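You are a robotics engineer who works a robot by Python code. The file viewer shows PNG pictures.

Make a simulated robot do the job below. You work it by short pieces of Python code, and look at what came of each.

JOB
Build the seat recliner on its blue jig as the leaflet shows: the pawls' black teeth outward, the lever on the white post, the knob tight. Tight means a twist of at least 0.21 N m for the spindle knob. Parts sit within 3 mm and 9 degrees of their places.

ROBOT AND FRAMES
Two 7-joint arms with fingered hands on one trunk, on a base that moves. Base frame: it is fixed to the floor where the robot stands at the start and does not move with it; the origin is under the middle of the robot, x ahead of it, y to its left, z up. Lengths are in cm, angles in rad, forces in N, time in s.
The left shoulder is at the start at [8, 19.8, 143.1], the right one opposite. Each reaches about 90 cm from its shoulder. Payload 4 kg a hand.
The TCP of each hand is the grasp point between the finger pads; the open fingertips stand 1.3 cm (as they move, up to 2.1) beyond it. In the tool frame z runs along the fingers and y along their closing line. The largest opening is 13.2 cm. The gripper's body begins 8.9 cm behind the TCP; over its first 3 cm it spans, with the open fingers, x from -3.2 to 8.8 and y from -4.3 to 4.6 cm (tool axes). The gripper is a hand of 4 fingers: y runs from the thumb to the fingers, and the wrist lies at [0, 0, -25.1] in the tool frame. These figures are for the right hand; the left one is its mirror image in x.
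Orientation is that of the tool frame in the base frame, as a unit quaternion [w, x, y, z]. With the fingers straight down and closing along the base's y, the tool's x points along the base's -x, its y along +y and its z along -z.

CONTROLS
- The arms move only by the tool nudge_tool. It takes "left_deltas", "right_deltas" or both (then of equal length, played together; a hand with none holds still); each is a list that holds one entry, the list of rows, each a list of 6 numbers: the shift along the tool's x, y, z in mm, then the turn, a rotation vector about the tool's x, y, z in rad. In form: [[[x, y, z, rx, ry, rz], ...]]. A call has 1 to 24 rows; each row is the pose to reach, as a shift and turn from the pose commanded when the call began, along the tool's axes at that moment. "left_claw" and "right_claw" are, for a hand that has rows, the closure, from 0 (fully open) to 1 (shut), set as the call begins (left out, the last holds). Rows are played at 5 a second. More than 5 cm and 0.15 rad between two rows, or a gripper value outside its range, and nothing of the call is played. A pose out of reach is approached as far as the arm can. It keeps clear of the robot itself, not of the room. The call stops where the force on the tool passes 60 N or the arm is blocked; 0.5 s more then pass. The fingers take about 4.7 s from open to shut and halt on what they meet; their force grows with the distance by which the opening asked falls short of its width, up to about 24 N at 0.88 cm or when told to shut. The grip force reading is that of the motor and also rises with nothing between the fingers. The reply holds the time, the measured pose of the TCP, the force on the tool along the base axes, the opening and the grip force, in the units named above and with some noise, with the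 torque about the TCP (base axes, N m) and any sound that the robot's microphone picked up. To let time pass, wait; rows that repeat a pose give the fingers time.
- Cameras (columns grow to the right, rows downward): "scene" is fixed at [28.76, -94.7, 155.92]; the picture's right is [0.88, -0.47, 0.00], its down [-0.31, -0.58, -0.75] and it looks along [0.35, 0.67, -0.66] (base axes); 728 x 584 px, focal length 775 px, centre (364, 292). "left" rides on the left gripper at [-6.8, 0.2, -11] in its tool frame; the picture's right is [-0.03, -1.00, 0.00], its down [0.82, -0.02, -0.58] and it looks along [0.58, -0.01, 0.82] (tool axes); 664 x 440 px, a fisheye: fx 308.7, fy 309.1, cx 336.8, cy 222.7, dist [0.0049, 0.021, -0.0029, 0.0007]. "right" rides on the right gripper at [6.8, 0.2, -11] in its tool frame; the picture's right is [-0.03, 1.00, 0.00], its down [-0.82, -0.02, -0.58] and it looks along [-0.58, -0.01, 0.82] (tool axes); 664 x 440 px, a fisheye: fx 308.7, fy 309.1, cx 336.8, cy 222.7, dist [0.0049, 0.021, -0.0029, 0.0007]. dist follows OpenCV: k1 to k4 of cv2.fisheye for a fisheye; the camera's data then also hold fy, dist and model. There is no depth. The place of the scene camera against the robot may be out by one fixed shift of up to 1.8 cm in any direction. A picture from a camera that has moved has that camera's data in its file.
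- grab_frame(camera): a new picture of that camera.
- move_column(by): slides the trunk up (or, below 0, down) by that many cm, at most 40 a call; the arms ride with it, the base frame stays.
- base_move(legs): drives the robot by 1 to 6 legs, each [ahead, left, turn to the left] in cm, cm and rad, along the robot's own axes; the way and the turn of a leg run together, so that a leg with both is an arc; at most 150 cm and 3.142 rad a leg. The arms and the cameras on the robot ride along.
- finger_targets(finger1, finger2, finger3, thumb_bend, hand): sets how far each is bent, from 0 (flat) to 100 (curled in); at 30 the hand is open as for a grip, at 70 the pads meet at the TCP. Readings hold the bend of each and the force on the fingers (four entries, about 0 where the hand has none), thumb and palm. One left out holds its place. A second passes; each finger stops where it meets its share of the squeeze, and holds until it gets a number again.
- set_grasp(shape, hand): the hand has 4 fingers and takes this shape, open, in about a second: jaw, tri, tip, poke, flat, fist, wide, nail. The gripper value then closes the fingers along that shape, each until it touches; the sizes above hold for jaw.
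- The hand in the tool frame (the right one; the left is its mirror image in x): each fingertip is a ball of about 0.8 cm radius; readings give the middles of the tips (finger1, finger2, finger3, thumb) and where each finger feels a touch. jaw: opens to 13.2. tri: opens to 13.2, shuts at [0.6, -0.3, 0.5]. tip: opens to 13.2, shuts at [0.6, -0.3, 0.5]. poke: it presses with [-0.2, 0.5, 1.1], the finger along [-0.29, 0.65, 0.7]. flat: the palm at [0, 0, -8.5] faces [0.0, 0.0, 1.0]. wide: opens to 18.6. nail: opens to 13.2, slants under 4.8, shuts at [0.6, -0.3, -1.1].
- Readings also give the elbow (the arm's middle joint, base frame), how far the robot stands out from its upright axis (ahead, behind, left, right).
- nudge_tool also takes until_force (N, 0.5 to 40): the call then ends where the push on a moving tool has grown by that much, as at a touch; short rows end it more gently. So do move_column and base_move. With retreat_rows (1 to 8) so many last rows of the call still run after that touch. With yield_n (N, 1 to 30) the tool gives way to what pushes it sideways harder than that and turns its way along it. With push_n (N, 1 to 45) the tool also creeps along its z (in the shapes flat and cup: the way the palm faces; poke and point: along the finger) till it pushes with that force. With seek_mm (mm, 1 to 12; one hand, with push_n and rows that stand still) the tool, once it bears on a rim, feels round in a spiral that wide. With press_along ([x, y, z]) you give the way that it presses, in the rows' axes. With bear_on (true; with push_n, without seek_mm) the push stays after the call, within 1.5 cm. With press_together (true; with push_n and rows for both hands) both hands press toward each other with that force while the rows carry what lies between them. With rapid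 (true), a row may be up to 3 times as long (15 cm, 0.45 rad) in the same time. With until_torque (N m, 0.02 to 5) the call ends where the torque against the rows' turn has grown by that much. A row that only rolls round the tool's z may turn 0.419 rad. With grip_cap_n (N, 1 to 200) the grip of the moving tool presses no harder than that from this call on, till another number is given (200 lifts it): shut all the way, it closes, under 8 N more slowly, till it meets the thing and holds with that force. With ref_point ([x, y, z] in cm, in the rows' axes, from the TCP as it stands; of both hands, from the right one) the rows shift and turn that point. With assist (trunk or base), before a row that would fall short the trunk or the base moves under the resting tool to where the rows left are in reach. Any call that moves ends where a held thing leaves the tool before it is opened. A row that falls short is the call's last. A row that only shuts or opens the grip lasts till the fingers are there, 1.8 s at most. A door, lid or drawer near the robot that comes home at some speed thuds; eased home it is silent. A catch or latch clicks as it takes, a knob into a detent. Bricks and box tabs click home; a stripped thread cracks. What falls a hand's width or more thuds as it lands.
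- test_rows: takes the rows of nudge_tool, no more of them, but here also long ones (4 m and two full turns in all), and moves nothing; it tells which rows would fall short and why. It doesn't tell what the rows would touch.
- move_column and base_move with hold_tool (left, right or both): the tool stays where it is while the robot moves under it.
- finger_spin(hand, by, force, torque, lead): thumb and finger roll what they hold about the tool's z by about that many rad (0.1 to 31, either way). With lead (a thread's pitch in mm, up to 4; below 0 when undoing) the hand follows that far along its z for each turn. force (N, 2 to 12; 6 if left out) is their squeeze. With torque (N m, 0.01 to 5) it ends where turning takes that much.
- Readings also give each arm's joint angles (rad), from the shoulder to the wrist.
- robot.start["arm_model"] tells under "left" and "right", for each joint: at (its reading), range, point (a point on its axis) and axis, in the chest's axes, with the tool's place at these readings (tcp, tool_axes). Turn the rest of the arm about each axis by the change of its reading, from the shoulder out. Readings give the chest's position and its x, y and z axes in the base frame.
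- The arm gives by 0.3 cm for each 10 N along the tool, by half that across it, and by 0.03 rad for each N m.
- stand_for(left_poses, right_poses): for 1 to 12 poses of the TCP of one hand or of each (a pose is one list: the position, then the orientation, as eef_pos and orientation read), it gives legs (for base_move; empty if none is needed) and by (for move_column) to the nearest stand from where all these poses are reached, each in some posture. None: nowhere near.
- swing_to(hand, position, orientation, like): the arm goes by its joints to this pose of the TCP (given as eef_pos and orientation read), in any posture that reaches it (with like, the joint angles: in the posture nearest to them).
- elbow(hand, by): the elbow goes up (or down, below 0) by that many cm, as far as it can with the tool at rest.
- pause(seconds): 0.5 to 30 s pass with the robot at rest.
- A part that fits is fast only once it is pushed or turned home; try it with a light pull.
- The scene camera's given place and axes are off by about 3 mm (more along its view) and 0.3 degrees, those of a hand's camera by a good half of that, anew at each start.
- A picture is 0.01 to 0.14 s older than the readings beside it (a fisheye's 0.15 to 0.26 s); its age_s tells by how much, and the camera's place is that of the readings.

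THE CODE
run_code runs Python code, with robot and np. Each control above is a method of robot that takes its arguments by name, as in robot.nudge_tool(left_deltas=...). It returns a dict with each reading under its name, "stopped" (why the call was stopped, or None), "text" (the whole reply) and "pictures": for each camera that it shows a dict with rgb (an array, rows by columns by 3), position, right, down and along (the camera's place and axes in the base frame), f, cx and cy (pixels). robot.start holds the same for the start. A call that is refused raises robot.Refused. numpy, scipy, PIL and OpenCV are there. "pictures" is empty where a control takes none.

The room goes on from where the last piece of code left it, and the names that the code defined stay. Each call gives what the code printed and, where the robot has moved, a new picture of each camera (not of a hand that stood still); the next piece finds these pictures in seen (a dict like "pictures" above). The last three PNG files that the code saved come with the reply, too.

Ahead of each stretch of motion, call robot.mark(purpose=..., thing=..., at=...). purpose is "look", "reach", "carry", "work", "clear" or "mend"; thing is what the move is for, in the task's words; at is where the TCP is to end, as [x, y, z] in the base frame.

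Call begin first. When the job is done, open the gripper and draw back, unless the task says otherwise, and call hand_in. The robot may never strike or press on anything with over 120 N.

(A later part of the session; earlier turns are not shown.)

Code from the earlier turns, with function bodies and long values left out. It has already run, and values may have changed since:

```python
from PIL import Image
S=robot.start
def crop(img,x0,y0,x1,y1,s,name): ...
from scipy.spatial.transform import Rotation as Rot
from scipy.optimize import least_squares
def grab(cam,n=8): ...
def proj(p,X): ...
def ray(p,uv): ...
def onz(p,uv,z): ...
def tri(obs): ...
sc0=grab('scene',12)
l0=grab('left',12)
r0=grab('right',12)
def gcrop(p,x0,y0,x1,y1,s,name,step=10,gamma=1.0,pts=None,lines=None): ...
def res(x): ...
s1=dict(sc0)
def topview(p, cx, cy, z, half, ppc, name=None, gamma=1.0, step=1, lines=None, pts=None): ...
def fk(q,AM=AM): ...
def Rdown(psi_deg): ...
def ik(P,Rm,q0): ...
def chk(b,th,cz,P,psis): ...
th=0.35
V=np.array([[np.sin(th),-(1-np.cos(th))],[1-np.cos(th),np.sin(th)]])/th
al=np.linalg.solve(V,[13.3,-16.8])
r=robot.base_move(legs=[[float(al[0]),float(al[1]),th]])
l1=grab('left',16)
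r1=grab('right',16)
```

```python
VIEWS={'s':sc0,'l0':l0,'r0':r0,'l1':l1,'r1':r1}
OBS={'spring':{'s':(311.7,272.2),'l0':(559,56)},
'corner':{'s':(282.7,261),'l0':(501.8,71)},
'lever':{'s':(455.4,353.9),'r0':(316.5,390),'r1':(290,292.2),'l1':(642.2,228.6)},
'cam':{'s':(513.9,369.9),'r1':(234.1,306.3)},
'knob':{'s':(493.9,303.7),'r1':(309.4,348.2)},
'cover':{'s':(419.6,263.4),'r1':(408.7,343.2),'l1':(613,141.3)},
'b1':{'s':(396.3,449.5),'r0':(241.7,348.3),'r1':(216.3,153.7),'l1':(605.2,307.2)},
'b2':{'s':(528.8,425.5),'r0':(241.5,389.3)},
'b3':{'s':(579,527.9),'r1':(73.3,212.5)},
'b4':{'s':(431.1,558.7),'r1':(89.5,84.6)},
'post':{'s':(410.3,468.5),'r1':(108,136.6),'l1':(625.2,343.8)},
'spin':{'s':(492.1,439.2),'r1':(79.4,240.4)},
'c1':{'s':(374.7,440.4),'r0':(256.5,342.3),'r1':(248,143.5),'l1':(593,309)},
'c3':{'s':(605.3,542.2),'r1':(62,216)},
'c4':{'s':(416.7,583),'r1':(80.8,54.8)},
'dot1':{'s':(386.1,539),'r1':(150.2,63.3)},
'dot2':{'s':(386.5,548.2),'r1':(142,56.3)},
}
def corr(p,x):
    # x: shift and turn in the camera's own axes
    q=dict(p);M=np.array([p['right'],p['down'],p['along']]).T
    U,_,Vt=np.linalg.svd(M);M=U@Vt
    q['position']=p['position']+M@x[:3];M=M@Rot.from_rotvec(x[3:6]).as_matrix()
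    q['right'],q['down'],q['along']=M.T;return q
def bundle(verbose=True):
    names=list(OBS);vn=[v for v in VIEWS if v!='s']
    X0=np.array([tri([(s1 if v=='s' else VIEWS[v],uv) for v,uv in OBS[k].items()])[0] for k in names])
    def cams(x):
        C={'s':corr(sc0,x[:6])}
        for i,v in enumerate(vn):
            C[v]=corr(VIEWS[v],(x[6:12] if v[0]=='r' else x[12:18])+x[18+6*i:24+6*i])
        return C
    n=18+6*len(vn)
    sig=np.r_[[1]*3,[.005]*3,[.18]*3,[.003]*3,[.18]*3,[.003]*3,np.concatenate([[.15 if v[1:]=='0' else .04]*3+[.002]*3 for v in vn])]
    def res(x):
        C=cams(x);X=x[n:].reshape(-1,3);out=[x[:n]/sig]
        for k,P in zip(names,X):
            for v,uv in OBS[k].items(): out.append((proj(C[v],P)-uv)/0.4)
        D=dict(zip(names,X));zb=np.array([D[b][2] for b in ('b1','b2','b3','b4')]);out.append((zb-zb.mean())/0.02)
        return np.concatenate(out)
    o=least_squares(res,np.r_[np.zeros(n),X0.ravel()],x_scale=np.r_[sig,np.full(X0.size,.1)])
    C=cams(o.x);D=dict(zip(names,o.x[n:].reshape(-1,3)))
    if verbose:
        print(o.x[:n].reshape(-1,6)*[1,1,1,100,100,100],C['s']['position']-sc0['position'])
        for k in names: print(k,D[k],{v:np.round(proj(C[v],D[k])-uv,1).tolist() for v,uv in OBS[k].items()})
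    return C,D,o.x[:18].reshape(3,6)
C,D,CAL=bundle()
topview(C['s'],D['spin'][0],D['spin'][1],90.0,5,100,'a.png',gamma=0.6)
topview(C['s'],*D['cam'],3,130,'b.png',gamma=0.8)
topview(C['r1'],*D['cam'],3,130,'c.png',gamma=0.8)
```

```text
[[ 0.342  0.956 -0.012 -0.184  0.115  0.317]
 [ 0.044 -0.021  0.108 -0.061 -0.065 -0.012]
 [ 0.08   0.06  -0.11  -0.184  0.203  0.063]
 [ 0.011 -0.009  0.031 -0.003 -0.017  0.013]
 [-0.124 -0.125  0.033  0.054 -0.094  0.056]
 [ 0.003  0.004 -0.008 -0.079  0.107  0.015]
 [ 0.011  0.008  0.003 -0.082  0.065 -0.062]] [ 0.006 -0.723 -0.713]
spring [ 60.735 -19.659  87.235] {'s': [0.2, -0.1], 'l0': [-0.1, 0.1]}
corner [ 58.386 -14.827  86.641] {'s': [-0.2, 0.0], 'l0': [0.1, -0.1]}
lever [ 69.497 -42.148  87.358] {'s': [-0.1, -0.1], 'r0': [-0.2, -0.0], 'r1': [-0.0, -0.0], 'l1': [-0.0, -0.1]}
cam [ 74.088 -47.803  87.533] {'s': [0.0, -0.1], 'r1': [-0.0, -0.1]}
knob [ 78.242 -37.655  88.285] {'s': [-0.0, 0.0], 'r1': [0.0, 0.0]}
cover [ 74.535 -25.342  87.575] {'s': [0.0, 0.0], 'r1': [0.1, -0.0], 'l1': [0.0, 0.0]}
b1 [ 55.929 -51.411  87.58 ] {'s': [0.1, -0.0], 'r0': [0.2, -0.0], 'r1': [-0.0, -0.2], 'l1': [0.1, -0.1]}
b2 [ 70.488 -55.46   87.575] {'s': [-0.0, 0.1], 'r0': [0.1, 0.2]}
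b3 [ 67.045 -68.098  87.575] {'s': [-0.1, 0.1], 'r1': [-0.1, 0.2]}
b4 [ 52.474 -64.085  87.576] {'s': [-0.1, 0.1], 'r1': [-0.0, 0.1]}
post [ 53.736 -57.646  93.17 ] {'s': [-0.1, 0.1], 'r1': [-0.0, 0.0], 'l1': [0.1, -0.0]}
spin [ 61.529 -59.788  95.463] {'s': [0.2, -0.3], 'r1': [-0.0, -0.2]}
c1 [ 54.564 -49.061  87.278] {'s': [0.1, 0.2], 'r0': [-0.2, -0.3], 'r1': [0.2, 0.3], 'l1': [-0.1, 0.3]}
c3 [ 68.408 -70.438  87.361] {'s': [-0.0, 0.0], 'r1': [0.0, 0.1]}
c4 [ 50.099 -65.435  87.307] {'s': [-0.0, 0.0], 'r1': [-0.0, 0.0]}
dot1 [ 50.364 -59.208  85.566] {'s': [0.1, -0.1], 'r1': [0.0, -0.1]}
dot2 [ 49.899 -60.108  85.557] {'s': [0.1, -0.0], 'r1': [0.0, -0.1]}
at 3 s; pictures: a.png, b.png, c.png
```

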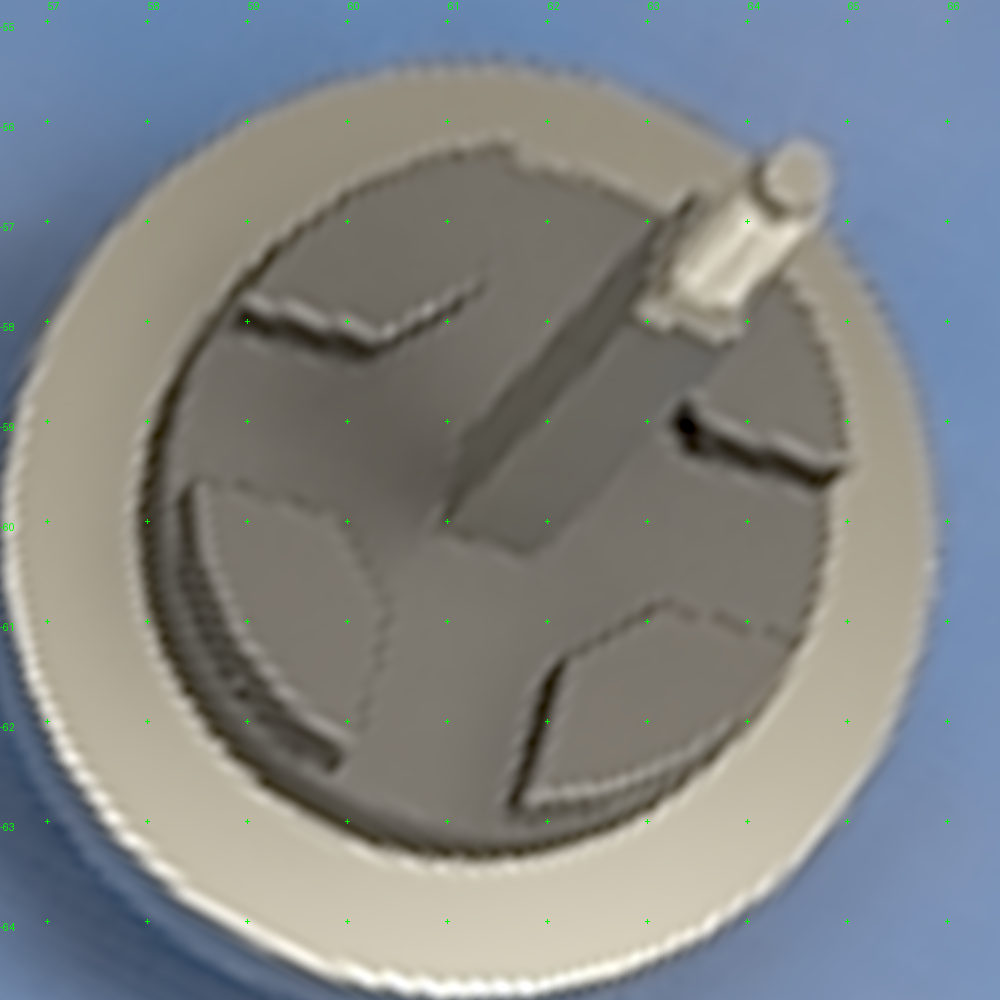

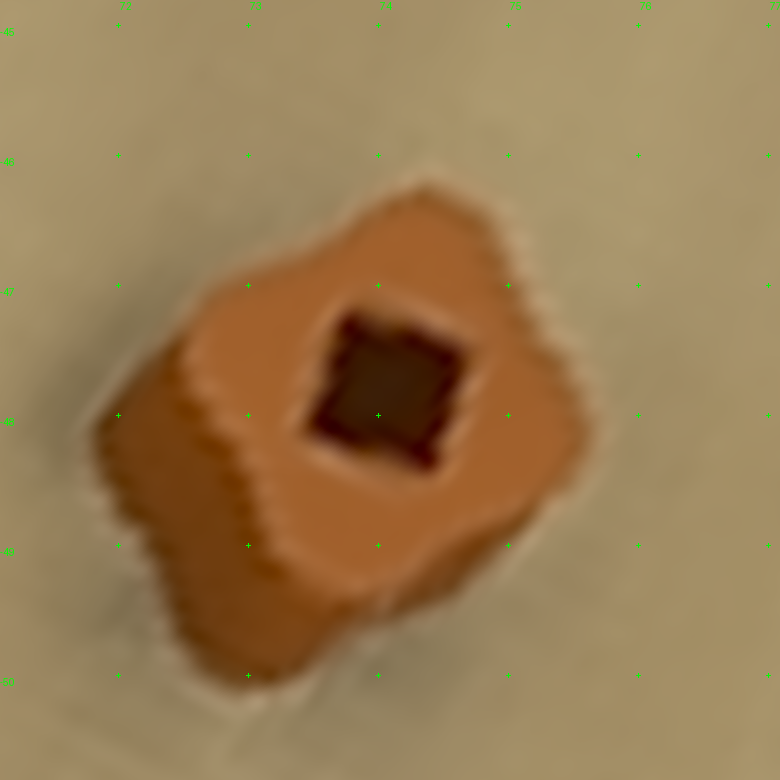

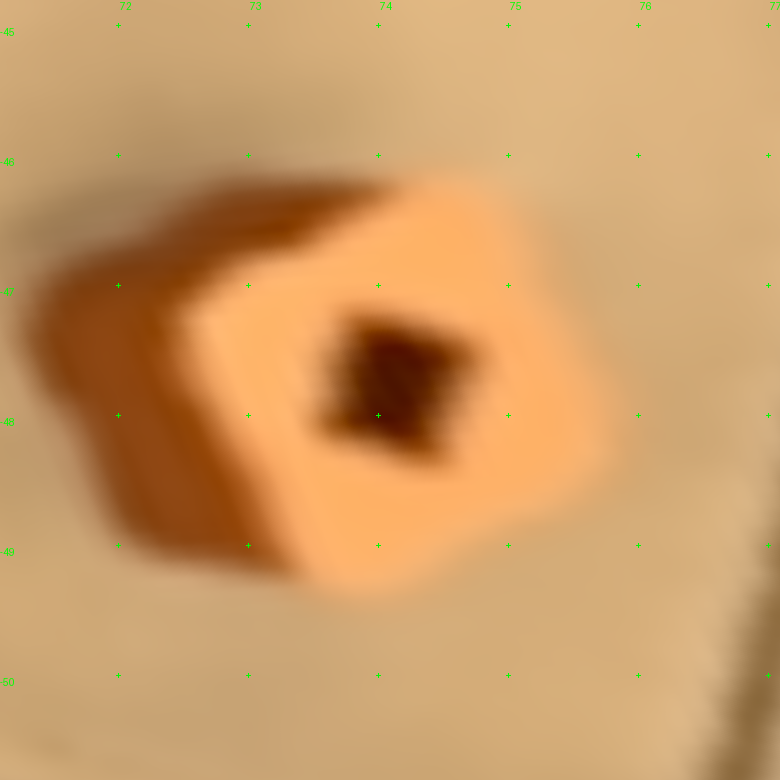

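```python
robot.mark(purpose='reach',thing='cam',at=[74.1,-47.8,87.8])
r=robot.set_grasp(shape='tip',hand='right');last=r
def show(r):
    print('t',r['time_s'],'stopped',r['stopped'])
    for k in r:
        if k.startswith('right_') or k not in S: print(' ',k,r[k])
show(r)
```

```text
t 3.9 stopped None
  right_eef_pos [50.99, -42.67, 98.72]
  right_orientation [0.0, -0.172, 0.985, 0.001]
  right_force [-0.1, -0.5, 0.5]
  right_moment [0.01, -0.02, -0.01]
  right_width 13.18
  right_gripper_force 0.1
  right_shape tip
  right_bend [30.0, 30.0, 30.0, 30.0]
  right_finger forces [0.1, 0.0, 0.0, 0.1, 0.0, 0.0]
  right_fingertips [[1.74, 7.39, 0.58], [-1.89, 7.44, 0.56], [-1.82, -7.37, 0.47], [1.81, -7.35, 0.55]]
  right_joint angles [0.763, -0.602, 0.759, 1.885, 1.908, 2.794, -0.426]
  right_elbow [24.42, -31.02, 113.43]
at 4 s; pictures: scene
```

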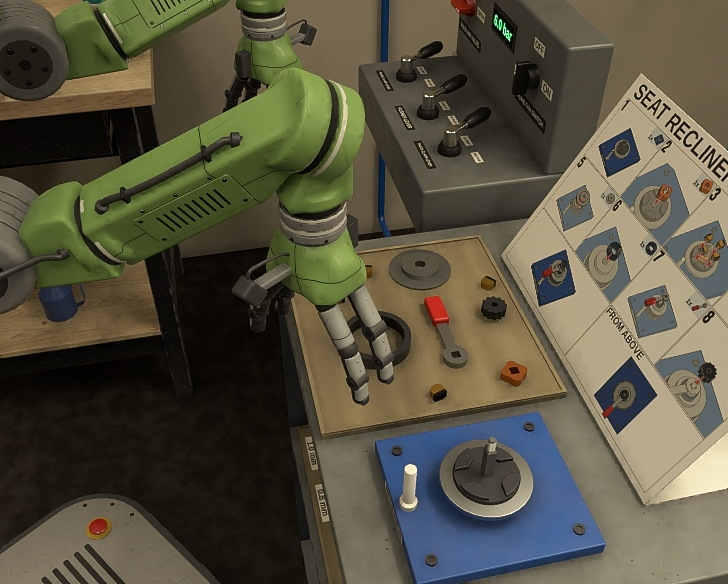

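```python
def pose(r=None):
    r=r or last;q=r['right_orientation']
    return np.array(r['right_eef_pos'],float),Rot.from_quat([q[1],q[2],q[3],q[0]]).as_matrix()
def psi_of(R): return np.degrees(np.arctan2(R[1,0],R[0,0]))%360
def plan(wps,psi=None,v=3.6,w=0.13,rad=3.0,nmin=3,turn=(0.0,1.0),Rend=None,slow_end=0,slow_start=0):
    P0,R0=pose();pts=[P0]+[np.array(p,float) for p in wps]
    path=[pts[0]]
    for i in range(1,len(pts)-1):
        a,b,c=pts[i-1],pts[i],pts[i+1];la=np.linalg.norm(b-a);lc=np.linalg.norm(c-b)
        A=b+(a-b)/la*min(rad,la*.5);B=b+(c-b)/lc*min(rad,lc*.5)
        path+=[(1-t)**2*A+2*t*(1-t)*b+t*t*B for t in np.linspace(0,1,12)]
    path.append(pts[-1]);path=np.array(path)
    s=np.r_[0,np.cumsum(np.linalg.norm(np.diff(path,axis=0),axis=1)+1e-9)];L=s[-1]
    u=np.linspace(0,1,400);X=np.stack([np.interp(u*L,s,path[:,k]) for k in range(3)],1)
    p0=psi_of(R0)
    if p0<40:p0+=360
    if psi is None: psi=p0
    g=np.clip((u-turn[0])/(turn[1]-turn[0]),0,1);g=0.5*g+0.5*(3*g*g-2*g**3)
    ang=np.radians(psi-p0)*g
    vv=np.full(400,v)
    if slow_end: vv=np.minimum(vv,0.8+np.maximum(0,(1-u)*L-slow_end)*0.6)
    if slow_start: vv=np.minimum(vv,0.8+np.maximum(0,u*L-slow_start)*0.6)
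    e=np.r_[0,np.cumsum(np.maximum(L/399/vv[1:],np.abs(np.diff(ang))/w))]
    n=max(nmin,int(np.ceil(e[-1]+2.2)));ta=min(2.2,n/2)
    def prof(t):
        return (np.where(t<ta,t*t/(2*ta),np.where(t>n-ta,n-ta-(n-t)**2/(2*ta),t-ta/2)))/(n-ta)
    uu=np.interp(prof(np.arange(1,n+1.))*e[-1],e,u)
    E0=Rot.from_matrix(Rdown(p0).T@R0).as_rotvec();E1=np.zeros(3) if Rend is None else Rot.from_matrix(Rdown(psi).T@Rend).as_rotvec()
    rows=[]
    for a in uu:
        P=np.array([np.interp(a,u,X[:,k]) for k in range(3)]);gg=np.interp(a,u,g)
        Rm=Rdown(p0+(psi-p0)*gg)@Rot.from_rotvec(E0*(1-gg)+E1*gg).as_matrix()
        rows.append(np.r_[R0.T@(P-P0)*10,Rot.from_matrix(R0.T@Rm).as_rotvec()].tolist())
    return rows
LOG=[]
def play(rows,claw=None,quiet=False,**kw):
    global last
    if claw is not None: kw['right_claw']=float(claw)
    r=robot.nudge_tool(right_deltas=[rows],**kw);last=r;LOG.append(r)
    if not quiet: print(len(rows),'rows');show(r)
    return r
def cl(wd): return 1-wd/13.2
rows=plan([(70.5,-47.5,98),(73.6,-47.8,94)],psi=206,nmin=14)
print(robot.test_rows(right_deltas=[rows])['text'])
play(rows,claw=cl(4.5));
```

```text
every row is in reach
right fingertips at the last pose, as now bent (base frame): [[68.7, -42.0, 93.5], [71.9, -40.4, 93.5], [78.4, -53.7, 93.5], [75.2, -55.3, 93.5]]
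14 rows
t 7.7 stopped None
  right_eef_pos [73.47, -47.93, 94.07]
  right_orientation [-0.001, -0.222, 0.975, 0.001]
  right_force [0.1, 0.6, -0.8]
  right_moment [0.0, 0.01, 0.04]
  right_width 4.44
  right_gripper_force 0.0
  right_shape tip
  right_bend [57.0, 57.0, 57.0, 56.0]
  right_finger forces [0.0, 0.1, 0.0, 0.0, 0.0, 0.1]
  right_fingertips [[1.78, 3.06, 0.44], [-1.81, 2.99, 0.5], [-1.82, -3.02, 0.53], [1.84, -3.0, 0.51]]
  right_joint angles [0.675, 0.258, 0.422, 1.11, 2.34, 2.243, -0.01]
  right_elbow [44.04, -38.21, 116.32]
  right joints allow a turn about the tool's z of [2.967, -3.142]
at 8 s; pictures: scene, right
```

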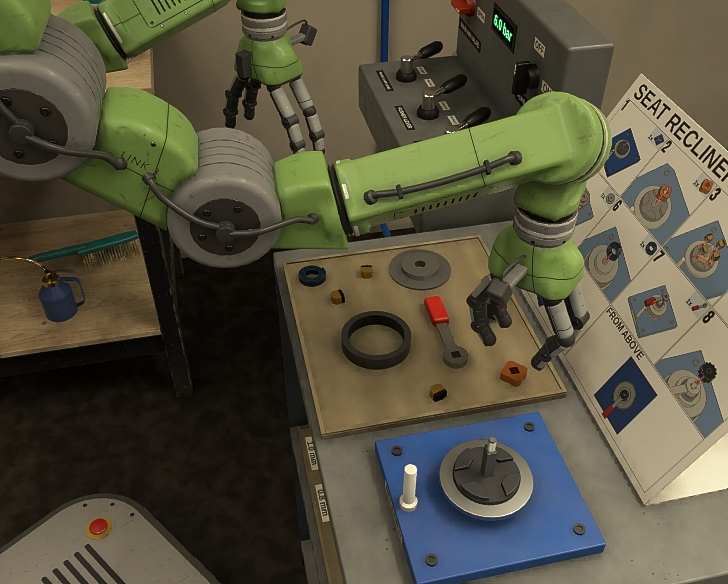

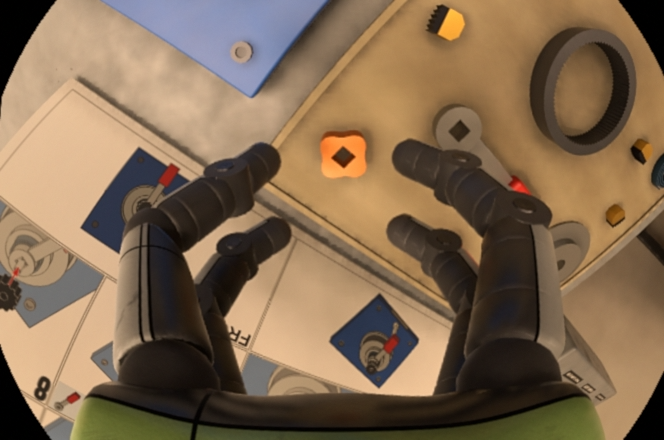

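```python
r2=grab('right',12);sc2=grab('scene',8)
def circ(c,rad,z=None,n=60,a0=0,a1=360):
    a=np.radians(np.linspace(a0,a1,n));return np.stack([c[0]+rad*np.cos(a),c[1]+rad*np.sin(a),np.full(n,c[2] if z is None else z)],1)
def ball(p,c,rad=0.8):
    d=c-p['position'];d/=np.linalg.norm(d);u=np.cross(d,[0.3,0.1,1]);u/=np.linalg.norm(u);v=np.cross(d,u)
    a=np.linspace(0,2*np.pi,40);return proj(p,c+rad*(np.outer(np.cos(a),u)+np.outer(np.sin(a),v)))
def tips(r=None):
    r=r or last;P,R=pose(r);return P+np.array(r['right_fingertips'])@R.T
c2=corr(r2,CAL[1])
gcrop(r2,210,0,530,260,4.5,'a.png',gamma=0.7,pts=[proj(c2,D[k]) for k in D],lines=[ball(c2,t) for t in tips()])
gcrop(sc2,450,270,600,400,8,'b.png',gamma=0.7,lines=[ball(C['s'],t) for t in tips()])
topview(c2,*D['cam'],2.5,160,'c.png')
P,R=pose();print(R.T@(r2['position']-P),R.T@r2['right'],R.T@r2['down'],R.T@r2['along'])
```

```text
[  6.833   0.016 -10.85 ] [-0.023  1.    -0.002] [-0.814 -0.02  -0.58 ] [-0.58  -0.011  0.815]
at 8 s; pictures: a.png, b.png, c.png
```

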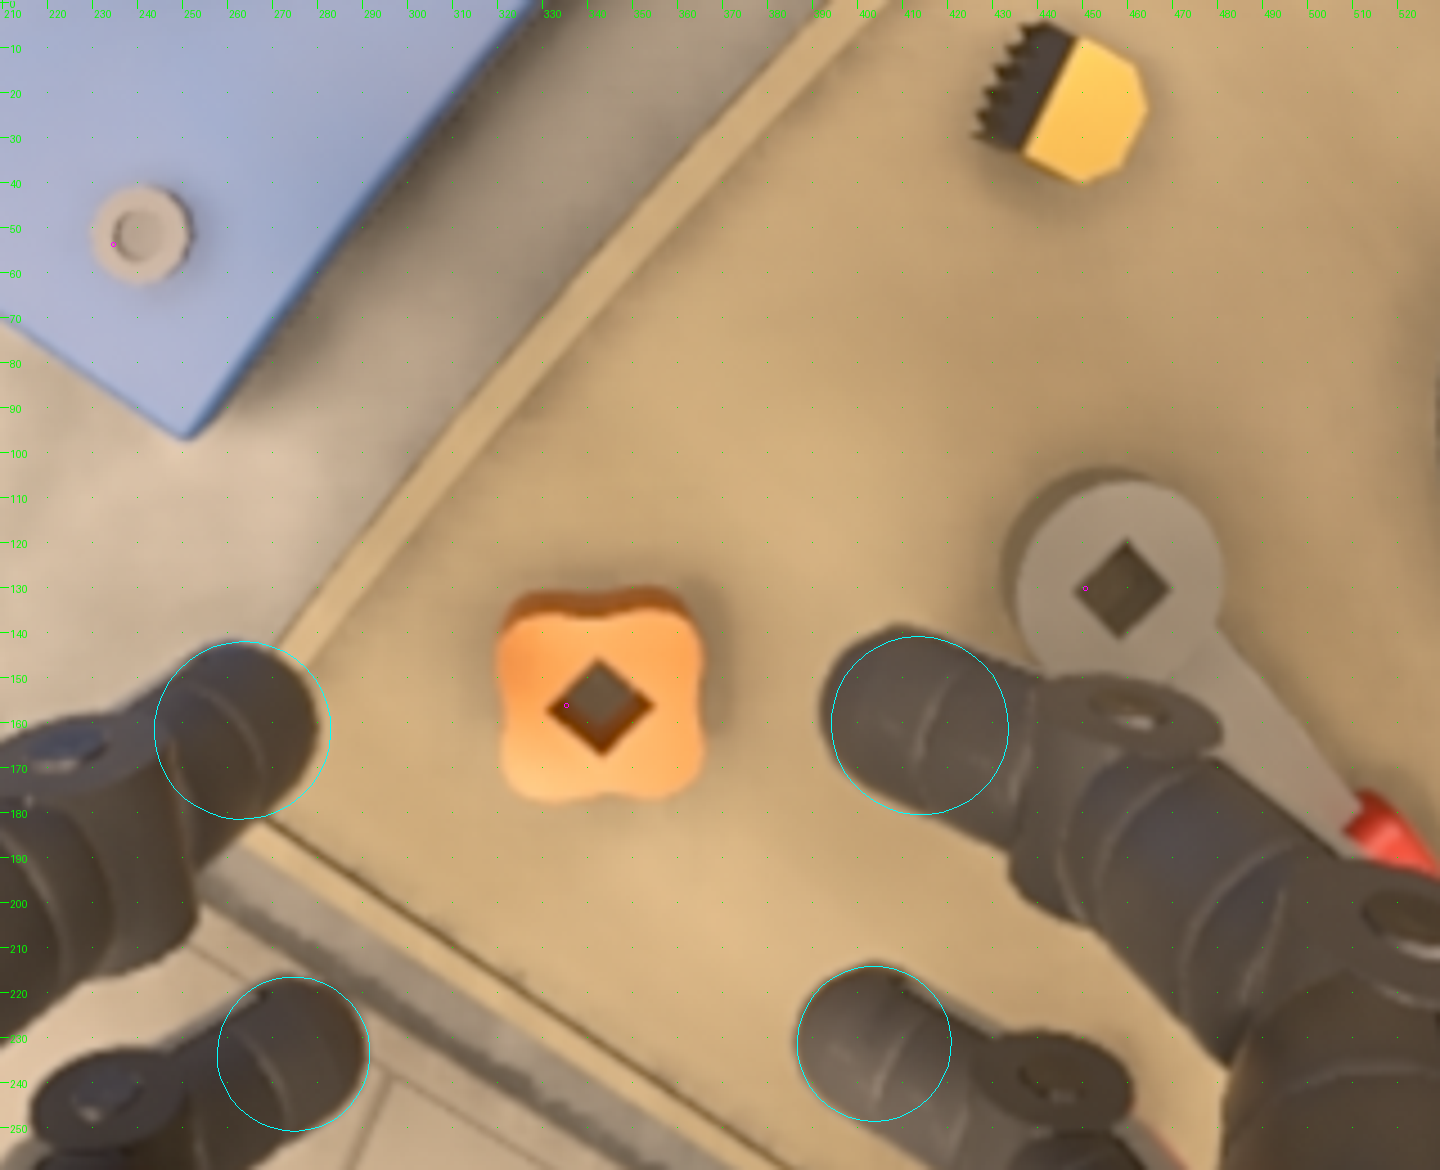

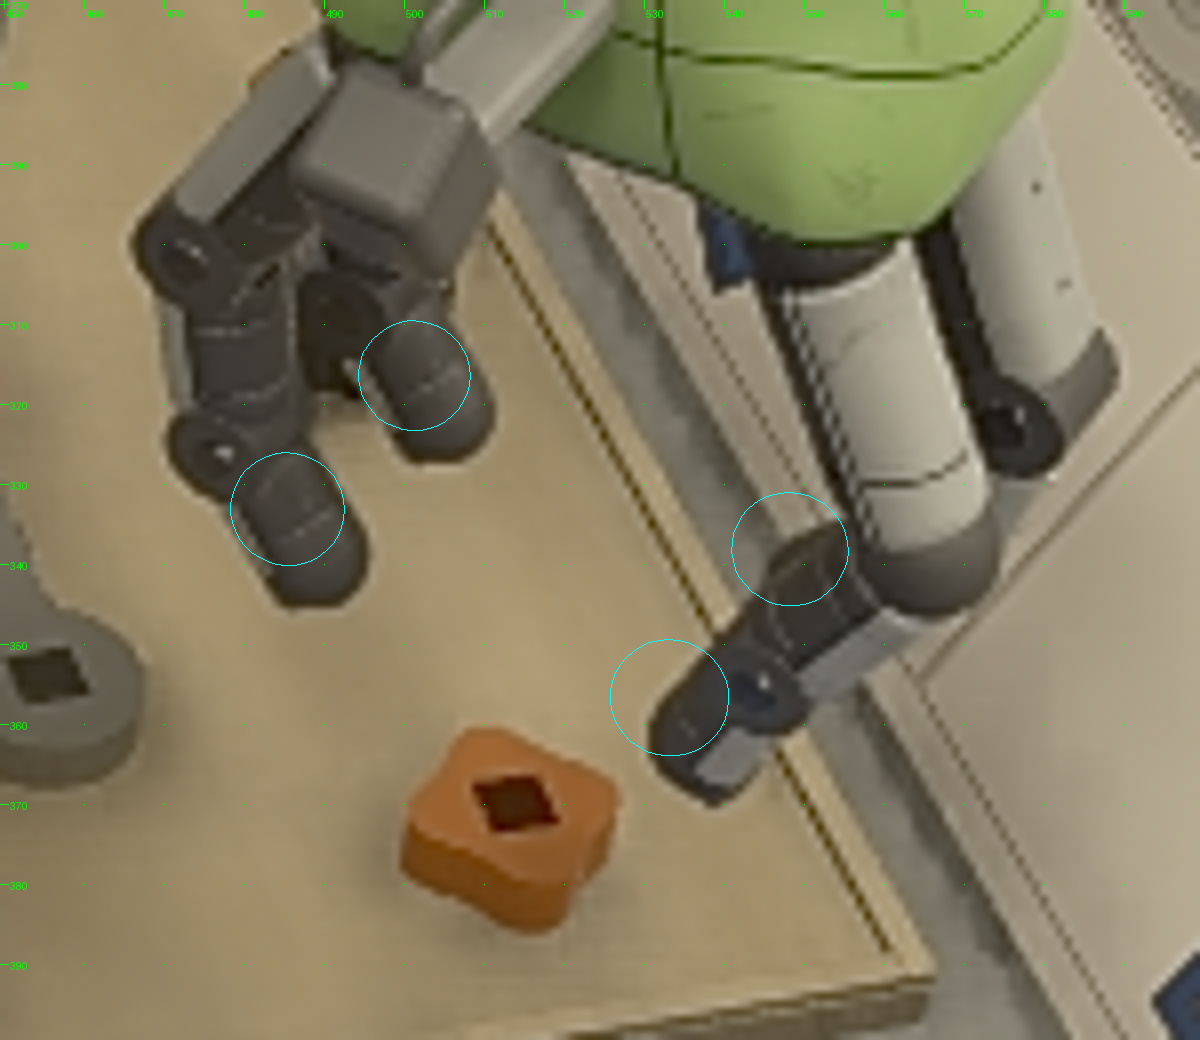

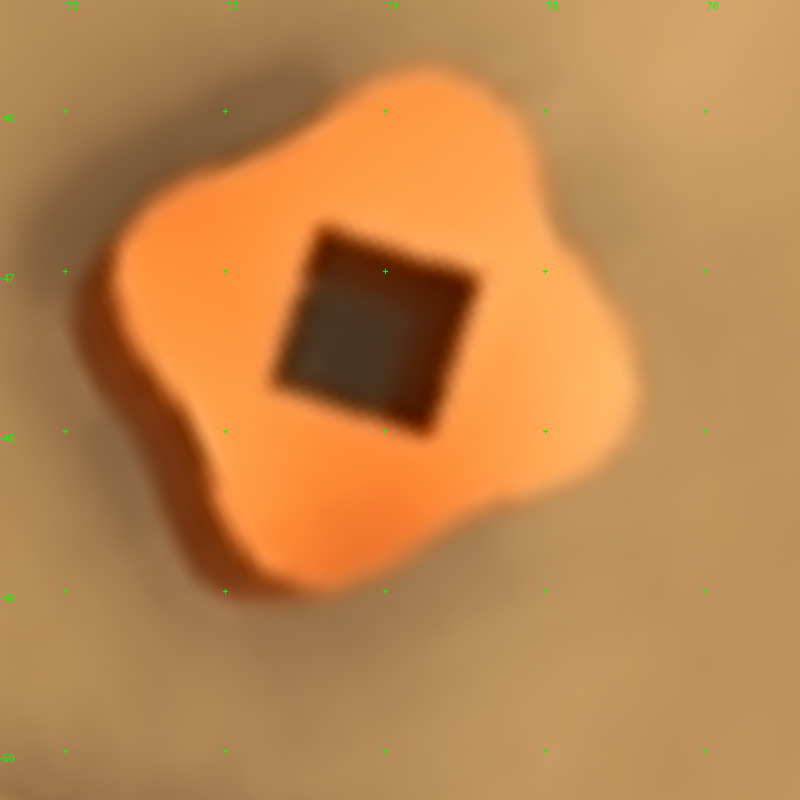

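```python
VIEWS['r2']=r2
OBS['b2']['r2']=(240.3,51.7);OBS['cam']['r2']=(342.8,156.6);OBS['lever']['r2']=(458.8,130.4)
OBS['c2']={'s':(538.3,411),'r2':(250.8,96.5)}
OBS['pD']={'s':(438.6,390.5),'r1':(257.2,249.3),'r2':(442.8,20.5)}
def bundle(verbose=True):
    names=list(OBS);vn=[v for v in VIEWS if v!='s']
    X0=np.array([tri([(s1 if v=='s' else VIEWS[v],uv) for v,uv in OBS[k].items()])[0] for k in names])
    def cams(x):
        C={'s':corr(sc0,x[:6])}
        for i,v in enumerate(vn): C[v]=corr(VIEWS[v],x[6+6*i:12+6*i])
        return C
    n=6+6*len(vn)
    sig=np.r_[[1]*3,[.005]*3,np.concatenate([[.25 if (v[0]=='r' and v!='r0') else .4]*3+[.005]*3 for v in vn])]
    def res(x):
        C=cams(x);X=x[n:].reshape(-1,3);out=[x[:n]/sig]
        for k,P in zip(names,X):
            for v,uv in OBS[k].items(): out.append((proj(C[v],P)-uv)/0.3)
        D=dict(zip(names,X));B=np.array([D[b] for b in ('b1','b2','b3','b4')]);out.append((B[:,2]-B[:,2].mean())/0.01)
        out.append((B.mean(0)-D['spin'])[:2]/0.02)
        return np.concatenate(out)
    o=least_squares(res,np.r_[np.zeros(n),X0.ravel()],x_scale=np.r_[sig,np.full(X0.size,.1)])
    C=cams(o.x);D=dict(zip(names,o.x[n:].reshape(-1,3)))
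    if verbose:
        for i,v in enumerate(['s']+vn): print(v,C[v]['position']-VIEWS[v]['position'],o.x[6*i+3:6*i+6])
        for k in names: print(k,D[k],{v:np.round(proj(C[v],D[k])-uv,1).tolist() for v,uv in OBS[k].items()})
    return C,D
C,D=bundle()
Mc=np.array([[-0.025,1,0],[-0.816,-0.021,-0.578],[-0.578,-0.014,0.816]]).T;U,_,Vt=np.linalg.svd(Mc);Mc=U@Vt
Tc=np.array([6.8,0.15,-11.0])
def toolpose(c):
    M=np.array([c['right'],c['down'],c['along']]).T;R=M@Mc.T;U,_,Vt=np.linalg.svd(R);R=U@Vt
    return c['position']-R@Tc,R
def camat(p,P,R):
    q=dict(p);q['position']=P+R@Tc;q['right'],q['down'],q['along']=(R@Mc).T;return q
P,R=toolpose(C['r2']);print(P,R,psi_of(R),toolpose(r2)[0],toolpose(seen['right'])[0])
T=P+np.array(last['right_fingertips'])@R.T
gcrop(r2,210,100,530,260,4.5,'a.png',gamma=0.7,lines=[ball(C['r2'],t) for t in T])
gcrop(sc2,450,270,600,400,8,'b.png',gamma=0.7,lines=[ball(C['s'],t) for t in T])
topview(C['r2'],*D['pD'],1.5,250,'c.png',step=0.5)
```

```text
s [-0.054 -0.315 -0.701] [-0.002  0.002  0.002]
l0 [-0.038 -0.063 -0.154] [-0.    -0.001  0.001]
r0 [-0.046 -0.018 -0.13 ] [-0.003 -0.002 -0.001]
l1 [-0.101 -0.074  0.367] [-0.004  0.003 -0.   ]
r1 [-0.062  0.196  0.086] [-0.002  0.    -0.002]
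r2 [ 0.138 -0.116 -0.075] [-0.    -0.001 -0.001]
spring [ 60.703 -19.349  87.248] {'s': [0.1, -0.0], 'l0': [-0.0, 0.1]}
corner [ 58.38  -14.564  86.681] {'s': [-0.1, 0.0], 'l0': [0.0, -0.1]}
lever [ 69.327 -42.014  87.651] {'s': [-0.2, -0.1], 'r0': [-0.1, -0.0], 'r1': [-0.1, -0.0], 'l1': [-0.0, -0.0], 'r2': [-0.1, 0.0]}
cam [ 73.936 -47.632  87.812] {'s': [0.1, -0.1], 'r1': [0.1, -0.0], 'r2': [-0.0, -0.1]}
knob [ 78.062 -37.52   88.557] {'s': [-0.0, 0.0], 'r1': [0.0, 0.0]}
cover [ 74.351 -25.261  87.849] {'s': [-0.0, -0.0], 'r1': [-0.0, 0.0], 'l1': [-0.0, -0.0]}
b1 [ 55.814 -51.254  87.879] {'s': [0.0, 0.0], 'r0': [0.2, 0.1], 'r1': [-0.1, -0.1], 'l1': [0.1, -0.2]}
b2 [ 70.349 -55.303  87.879] {'s': [0.3, 0.2], 'r0': [-0.0, 0.2], 'r2': [0.2, -0.0]}
b3 [ 66.909 -67.858  87.877] {'s': [-0.1, 0.1], 'r1': [-0.1, 0.2]}
b4 [ 52.388 -63.871  87.877] {'s': [-0.1, 0.0], 'r1': [-0.1, 0.1]}
post [ 53.631 -57.457  93.447] {'s': [-0.1, 0.1], 'r1': [-0.0, 0.1], 'l1': [-0.0, -0.1]}
spin [ 61.374 -59.575  95.741] {'s': [-0.0, -0.3], 'r1': [-0.1, -0.3]}
c1 [ 54.452 -48.917  87.573] {'s': [-0.0, 0.2], 'r0': [-0.1, -0.2], 'r1': [0.1, 0.3], 'l1': [-0.1, 0.3]}
c3 [ 68.264 -70.187  87.669] {'s': [-0.0, 0.0], 'r1': [0.0, 0.0]}
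c4 [ 50.023 -65.216  87.607] {'s': [0.0, -0.0], 'r1': [0.0, -0.0]}
dot1 [ 50.284 -59.019  85.871] {'s': [0.1, -0.1], 'r1': [0.0, -0.1]}
dot2 [ 49.822 -59.915  85.862] {'s': [0.1, -0.0], 'r1': [0.0, -0.1]}
c2 [ 72.638 -53.951  87.652] {'s': [-0.4, 0.1], 'r2': [-0.1, 0.1]}
pD [ 64.299 -46.283  87.9  ] {'s': [0.3, -0.0], 'r1': [0.1, -0.1], 'r2': [0.0, -0.1]}
[ 73.659 -48.149  93.866] [[-0.9   -0.435  0.   ]
 [-0.435  0.9    0.003]
 [-0.002  0.002 -1.   ]] 205.80380272786277 [ 73.511 -48.02   93.938] [ 73.511 -48.02   93.938]
at 8 s; pictures: a.png, b.png, c.png
```

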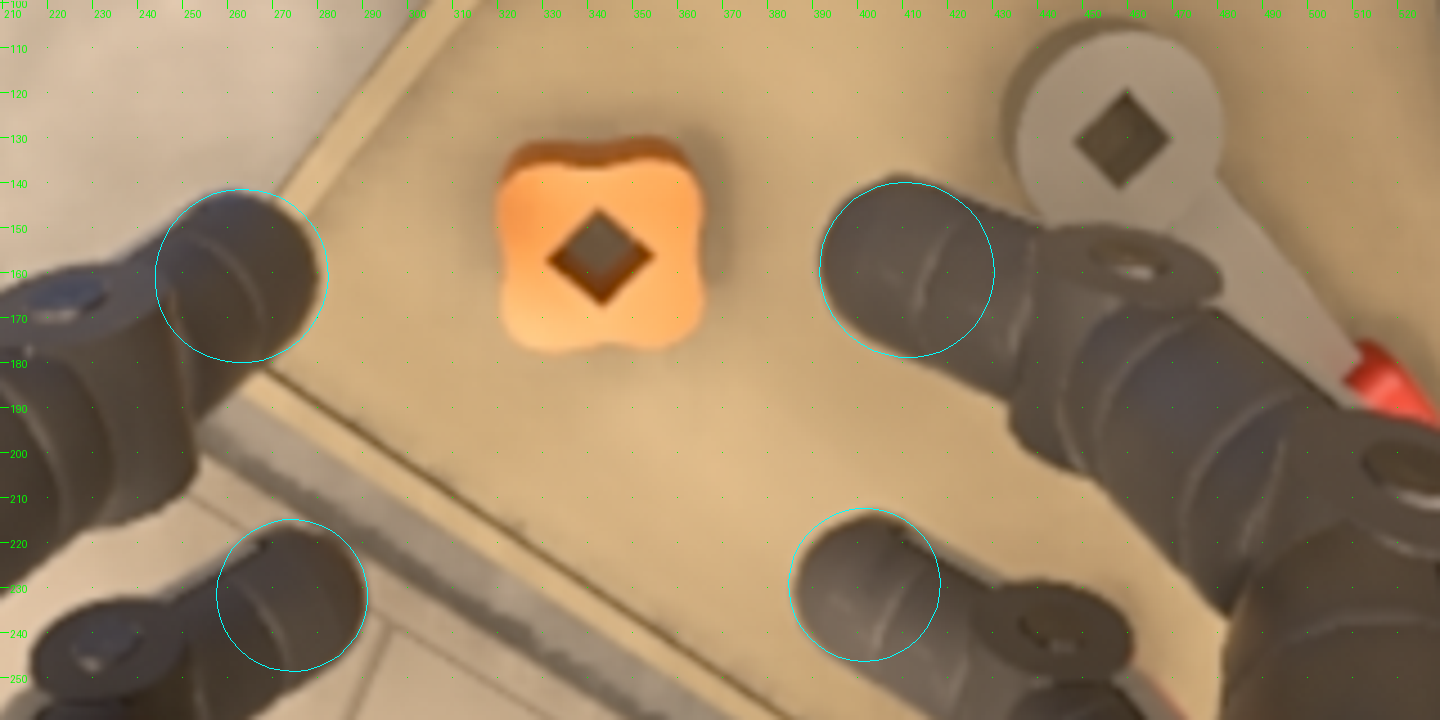

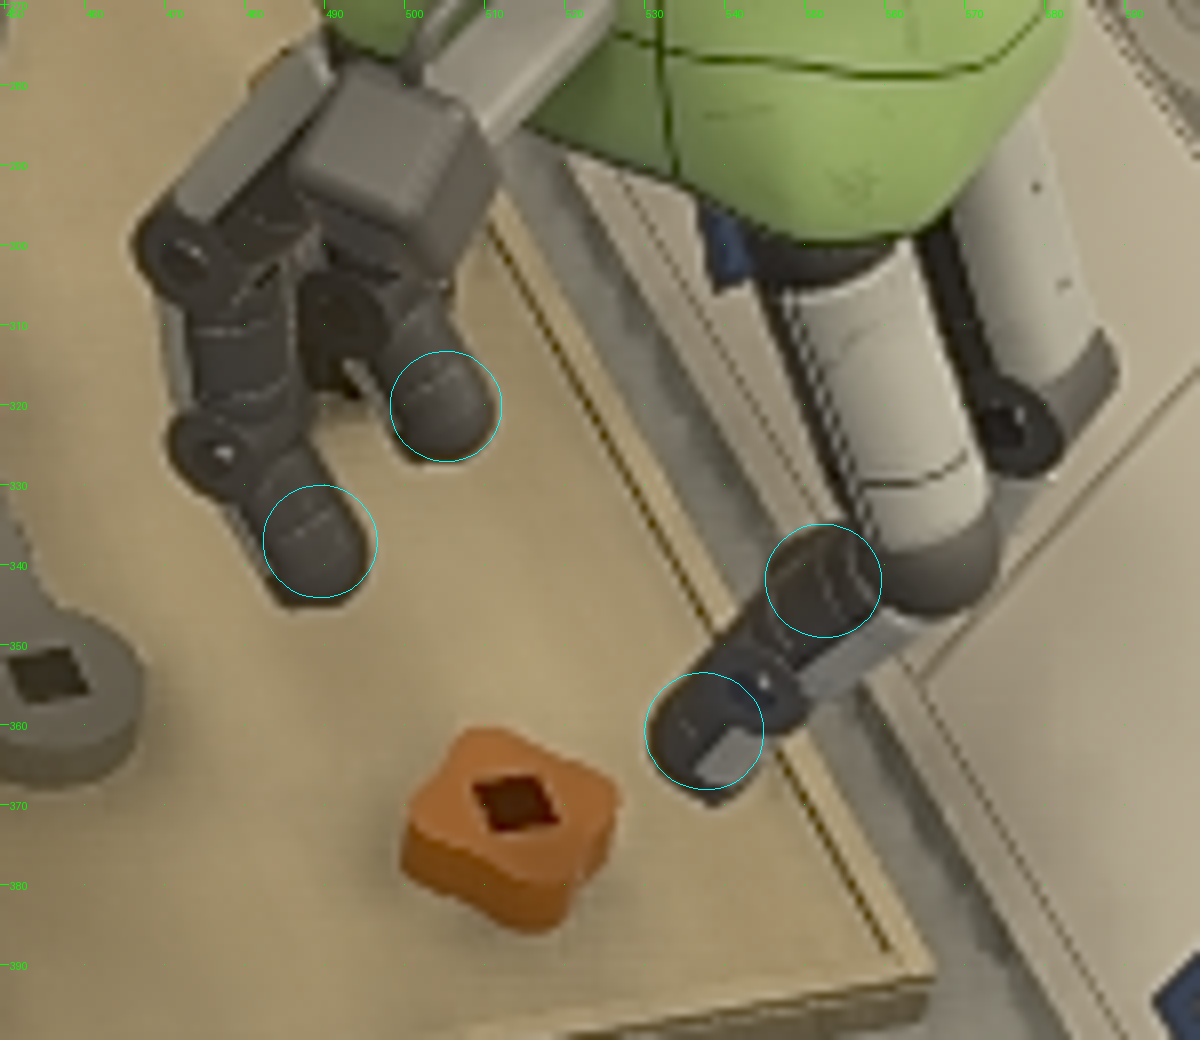

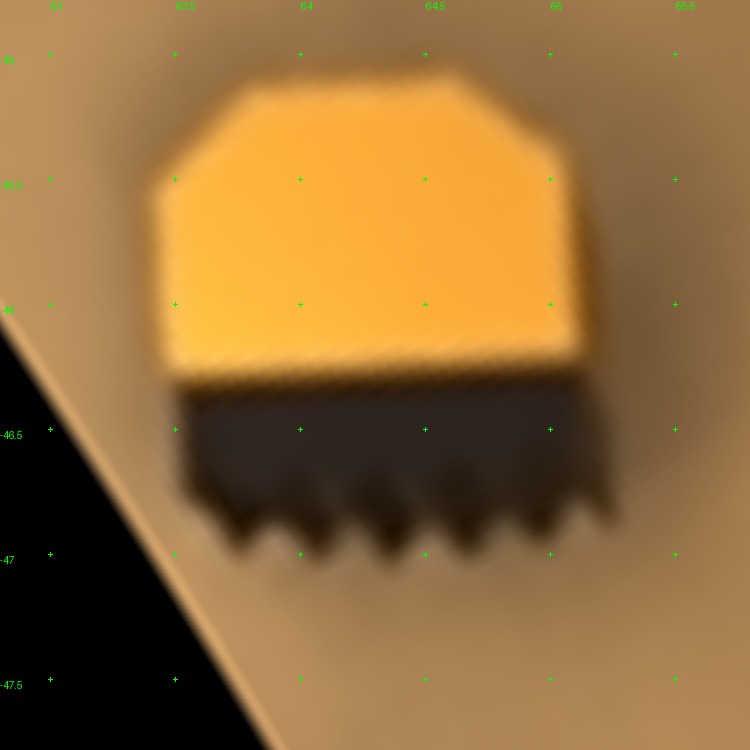

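```python
from scipy.ndimage import map_coordinates,gaussian_filter
CS={k:v for k,v in C['s'].items()}
def scene(n=8):
    p=dict(CS);p['rgb']=grab('scene',n)['rgb'];return p
def seg(a,b,n=6,m=0.15):
    a=np.array(a,float);b=np.array(b,float);t=np.linspace(m,1-m,n)[:,None];return a+(b-a)*t,np.tile((b-a)/np.linalg.norm(b-a),(n,1))
def arc(c,rad,z,a0=0,a1=360,n=36):
    a=np.radians(a0+(np.arange(n)+.5)/n*(a1-a0));return np.stack([c[0]+rad*np.cos(a),c[1]+rad*np.sin(a),np.full(n,z)],1),np.stack([-np.sin(a),np.cos(a),0*a],1)
def cat(L): return np.concatenate([l[0] for l in L]),np.concatenate([l[1] for l in L])
def az(p,c): return np.degrees(np.arctan2(p['position'][1]-c[1],p['position'][0]-c[0]))
def search(p,X,T,w,thr=2.0):
    uv=proj(p,X);t=proj(p,X+0.01*T)-uv;t/=np.linalg.norm(t,axis=1,keepdims=True)+1e-12;nrm=np.stack([-t[:,1],t[:,0]],1)
    s=np.arange(-w-1,w+1.01,0.25);Q=uv[:,None]+s[None,:,None]*nrm[:,None]
    I=0
    for o_ in (-0.8,0,0.8):
        Qo=Q+o_*t[:,None];I=I+np.stack([map_coordinates(p['rgb'][...,c],[Qo[...,1],Qo[...,0]],order=1,mode='nearest') for c in range(3)],-1)/3
    G=np.linalg.norm(gaussian_filter(I,(0,2.4,0),order=(0,1,0),mode='nearest')*4*np.array([.6,.75,.45]),axis=-1)
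    pk=(G[:,1:-1]>=G[:,:-2])&(G[:,1:-1]>G[:,2:])&(np.abs(s[1:-1])<=w)
    sc_=np.where(pk,G[:,1:-1]**0.7*np.exp(-0.5*(s[1:-1]/(0.7*w))**2),0);i=sc_.argmax(1)+1;k=np.arange(len(i))
    a,b,c=G[k,i-1],G[k,i],G[k,i+1];off=s[i]+0.25*np.clip(0.5*(a-c)/np.minimum(a-2*b+c,-1e-9),-1,1)
    H,W=p['rgb'].shape[:2]
    ok=(sc_.max(1)>0)&(b>thr)&(uv[:,0]>3)&(uv[:,0]<W-4)&(uv[:,1]>3)&(uv[:,1]<H-4)
    if p.get('model')=='fisheye': ok&=np.hypot(uv[:,0]-p['cx'],uv[:,1]-p['cy'])<350
    if 'mask' in p: ok&=~p['mask'][np.clip(uv[:,1].round().astype(int),0,H-1),np.clip(uv[:,0].round().astype(int),0,W-1)]
    return uv+off[:,None]*nrm,nrm,ok*np.minimum(1,b/8)
def efit(model,x0,sig,ws=(4,3,2,1.5,1.5),verbose=True):
    x0=np.array(x0,float);x=x0.copy();sig=np.array(sig,float)
    for w in ws:
        Mz=[search(p,X,T,w) for p,(X,T) in model(x)]
        def res(x): return np.concatenate([((proj(p,X)-m[0])*m[1]).sum(1)*m[2]/0.4 for (p,(X,T)),m in zip(model(x),Mz)])
        def res2(x):
            r=res(x);return np.r_[np.sign(r)*np.sqrt(np.log1p(r*r/w**2))*w,(x-x0)/sig]
        o=least_squares(res2,x,x_scale=sig);x=o.x
    r=res(x);nz=r!=0
    if verbose: print('fit',x,'n',nz.sum(),'med px',round(float(np.median(np.abs(r[nz]))*.4),2),'sd',np.sqrt(np.diag(np.linalg.inv(o.jac.T@o.jac))))
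    return x
def drawfit(model,x,name,size=600,gamma=0.7,pad=8,which=None):
    ims=[]
    for j,(p,(X,T)) in enumerate(model(x)):
        if which is not None and j not in which: continue
        uv=proj(p,X);lo=np.floor(uv.min(0)-pad).astype(int);hi=np.ceil(uv.max(0)+pad).astype(int);m=int(max(hi-lo));c=(lo+hi)//2
        gcrop(p,c[0]-m//2,c[1]-m//2,c[0]-m//2+m,c[1]-m//2+m,size/m,'/tmp/_t.bmp',step=0,gamma=gamma,pts=uv);ims.append(np.array(Image.open('/tmp/_t.bmp').resize((size,size))))
    Image.fromarray(np.concatenate(ims,1)).save(name)
def mring(x,vs=('s','r1','r2')):
    out=[]
    for v in vs:
        p=C[v];a=az(p,(62,-35))
        out.append((p,cat([arc(x,x[2],x[4]),arc(x,x[3],x[4]),arc(x,x[2],x[5],a-60,a+60,14),arc(x,x[3],x[5],a+130,a+230,14)])))
    return out
xr=efit(mring,[62.05,-35.2,4.3,3.5,88.3,86.7],[1]*6);drawfit(mring,xr,'a.png',500)
def mcov(x):
    return [(C[v],cat([arc(x,x[2],x[3],az(C[v],(74,-25))+70,az(C[v],(74,-25))+290),arc(x,x[4],x[5],az(C[v],(74,-25))-70,az(C[v],(74,-25))+70,14),arc(x,x[4],x[3],az(C[v],(74,-25))-50,az(C[v],(74,-25))+50,10),arc(x,x[6],x[5],n=12)])) for v in ('s','r1','l1')]
xc=efit(mcov,[74.35,-25.26,4.25,86.9,2.5,87.85,0.72],[1]*7,ws=(2,2,1.5));drawfit(mcov,xc,'b.png',500)
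J=np.array([61.37,-59.57]);JA=np.degrees(np.arctan2(*(D['b2']+D['b3']-D['b1']-D['b4'])[[1,0]]));print(JA,np.degrees(np.arctan2(*(D['b2']-D['b3']+D['b1']-D['b4'])[[1,0]]))-90)
def L2W(c,a,u,v,z):
    a=np.radians(a);return np.array([c[0]+u*np.cos(a)-v*np.sin(a),c[1]+u*np.sin(a)+v*np.cos(a),z])
def mjig(x):
    c=x[:2];rl,zl,rd,zd,zg,hw,sw,zs=x[2:]
    f=lambda u,v,z:L2W(c,JA,u,v,z)
    S_=[arc(c,rl,zl,-40,25,8),arc(c,rl,zl,60,160,12),arc(c,rd,zl,170,300,14),arc(c,rd,zd,-25,5,4),arc(c,rd,zd,62,82,3),arc(c,rd,zg,95,135,6),arc(c,rd,zg,5,28,4),
        seg(f(-3.2,hw,zd),f(-1.7,hw,zd)),seg(f(3.2,hw,zd),f(1.8,hw,zd)),seg(f(-3.2,hw,zg),f(-1.7,hw,zg)),seg(f(3.2,hw,zg),f(1.8,hw,zg)),
        seg(f(hw,-3.2,zd),f(hw,-1.7,zd)),seg(f(hw,-3.2,zg),f(hw,-1.7,zg)),
        seg(f(-sw,-sw,zd),f(sw,-sw,zd)),seg(f(-sw,-sw,zd),f(-sw,-sw,zs)),seg(f(sw,-sw,zd),f(sw,-sw,zs)),seg(f(-sw,sw,zd),f(-sw,sw,zs)),seg(f(-sw,-sw,zs),f(sw,-sw,zs))]
    R_=[arc(c,rl,zl,220,310,12),arc(c,rd,zl,150,210,8),arc(c,rd,zg,275,320,6),seg(f(hw,-3.2,zd),f(hw,-1.7,zd)),seg(f(hw,-3.2,zg),f(hw,-1.7,zg)),seg(f(-3.2,-hw,zd),f(-1.7,-hw,zd)),seg(f(-3.2,-hw,zg),f(-1.7,-hw,zg)),
        seg(f(-sw,-sw,zd),f(-sw,sw,zd)),seg(f(-sw,-sw,zs),f(-sw,sw,zs)),seg(f(-sw,-sw,zd),f(-sw,-sw,zs)),seg(f(sw,sw,zd+1.5),f(sw,sw,zs))]
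    return [(C['s'],cat(S_)),(C['r1'],cat(R_))]
xj=efit(mjig,[*J,4.7,89.85,3.42,90.15,90.45,.88,.48,94.3],[.03,.03]+[.3]*8,ws=(2,1.5,1.2));drawfit(mjig,xj,'c.png',750)
```

```text
fit [ 62.024 -35.174   4.321   3.506  88.472  86.812] n 300 med px 0.2 sd [0.004 0.007 0.004 0.005 0.007 0.01 ]
fit [ 74.344 -25.275   4.309  87.053   2.602  87.847   0.685] n 214 med px 0.13 sd [0.007 0.007 0.009 0.011 0.012 0.012 0.011]
-15.458743366191309 -15.254056606470527
fit [ 61.385 -59.587   4.625  89.849   3.378  90.406  90.443   0.846   0.513  94.467] n 183 med px 0.16 sd [0.007 0.005 0.015 0.023 0.013 0.018 0.021 0.012 0.007 0.019]
at 8 s; pictures: a.png, b.png, c.png
```

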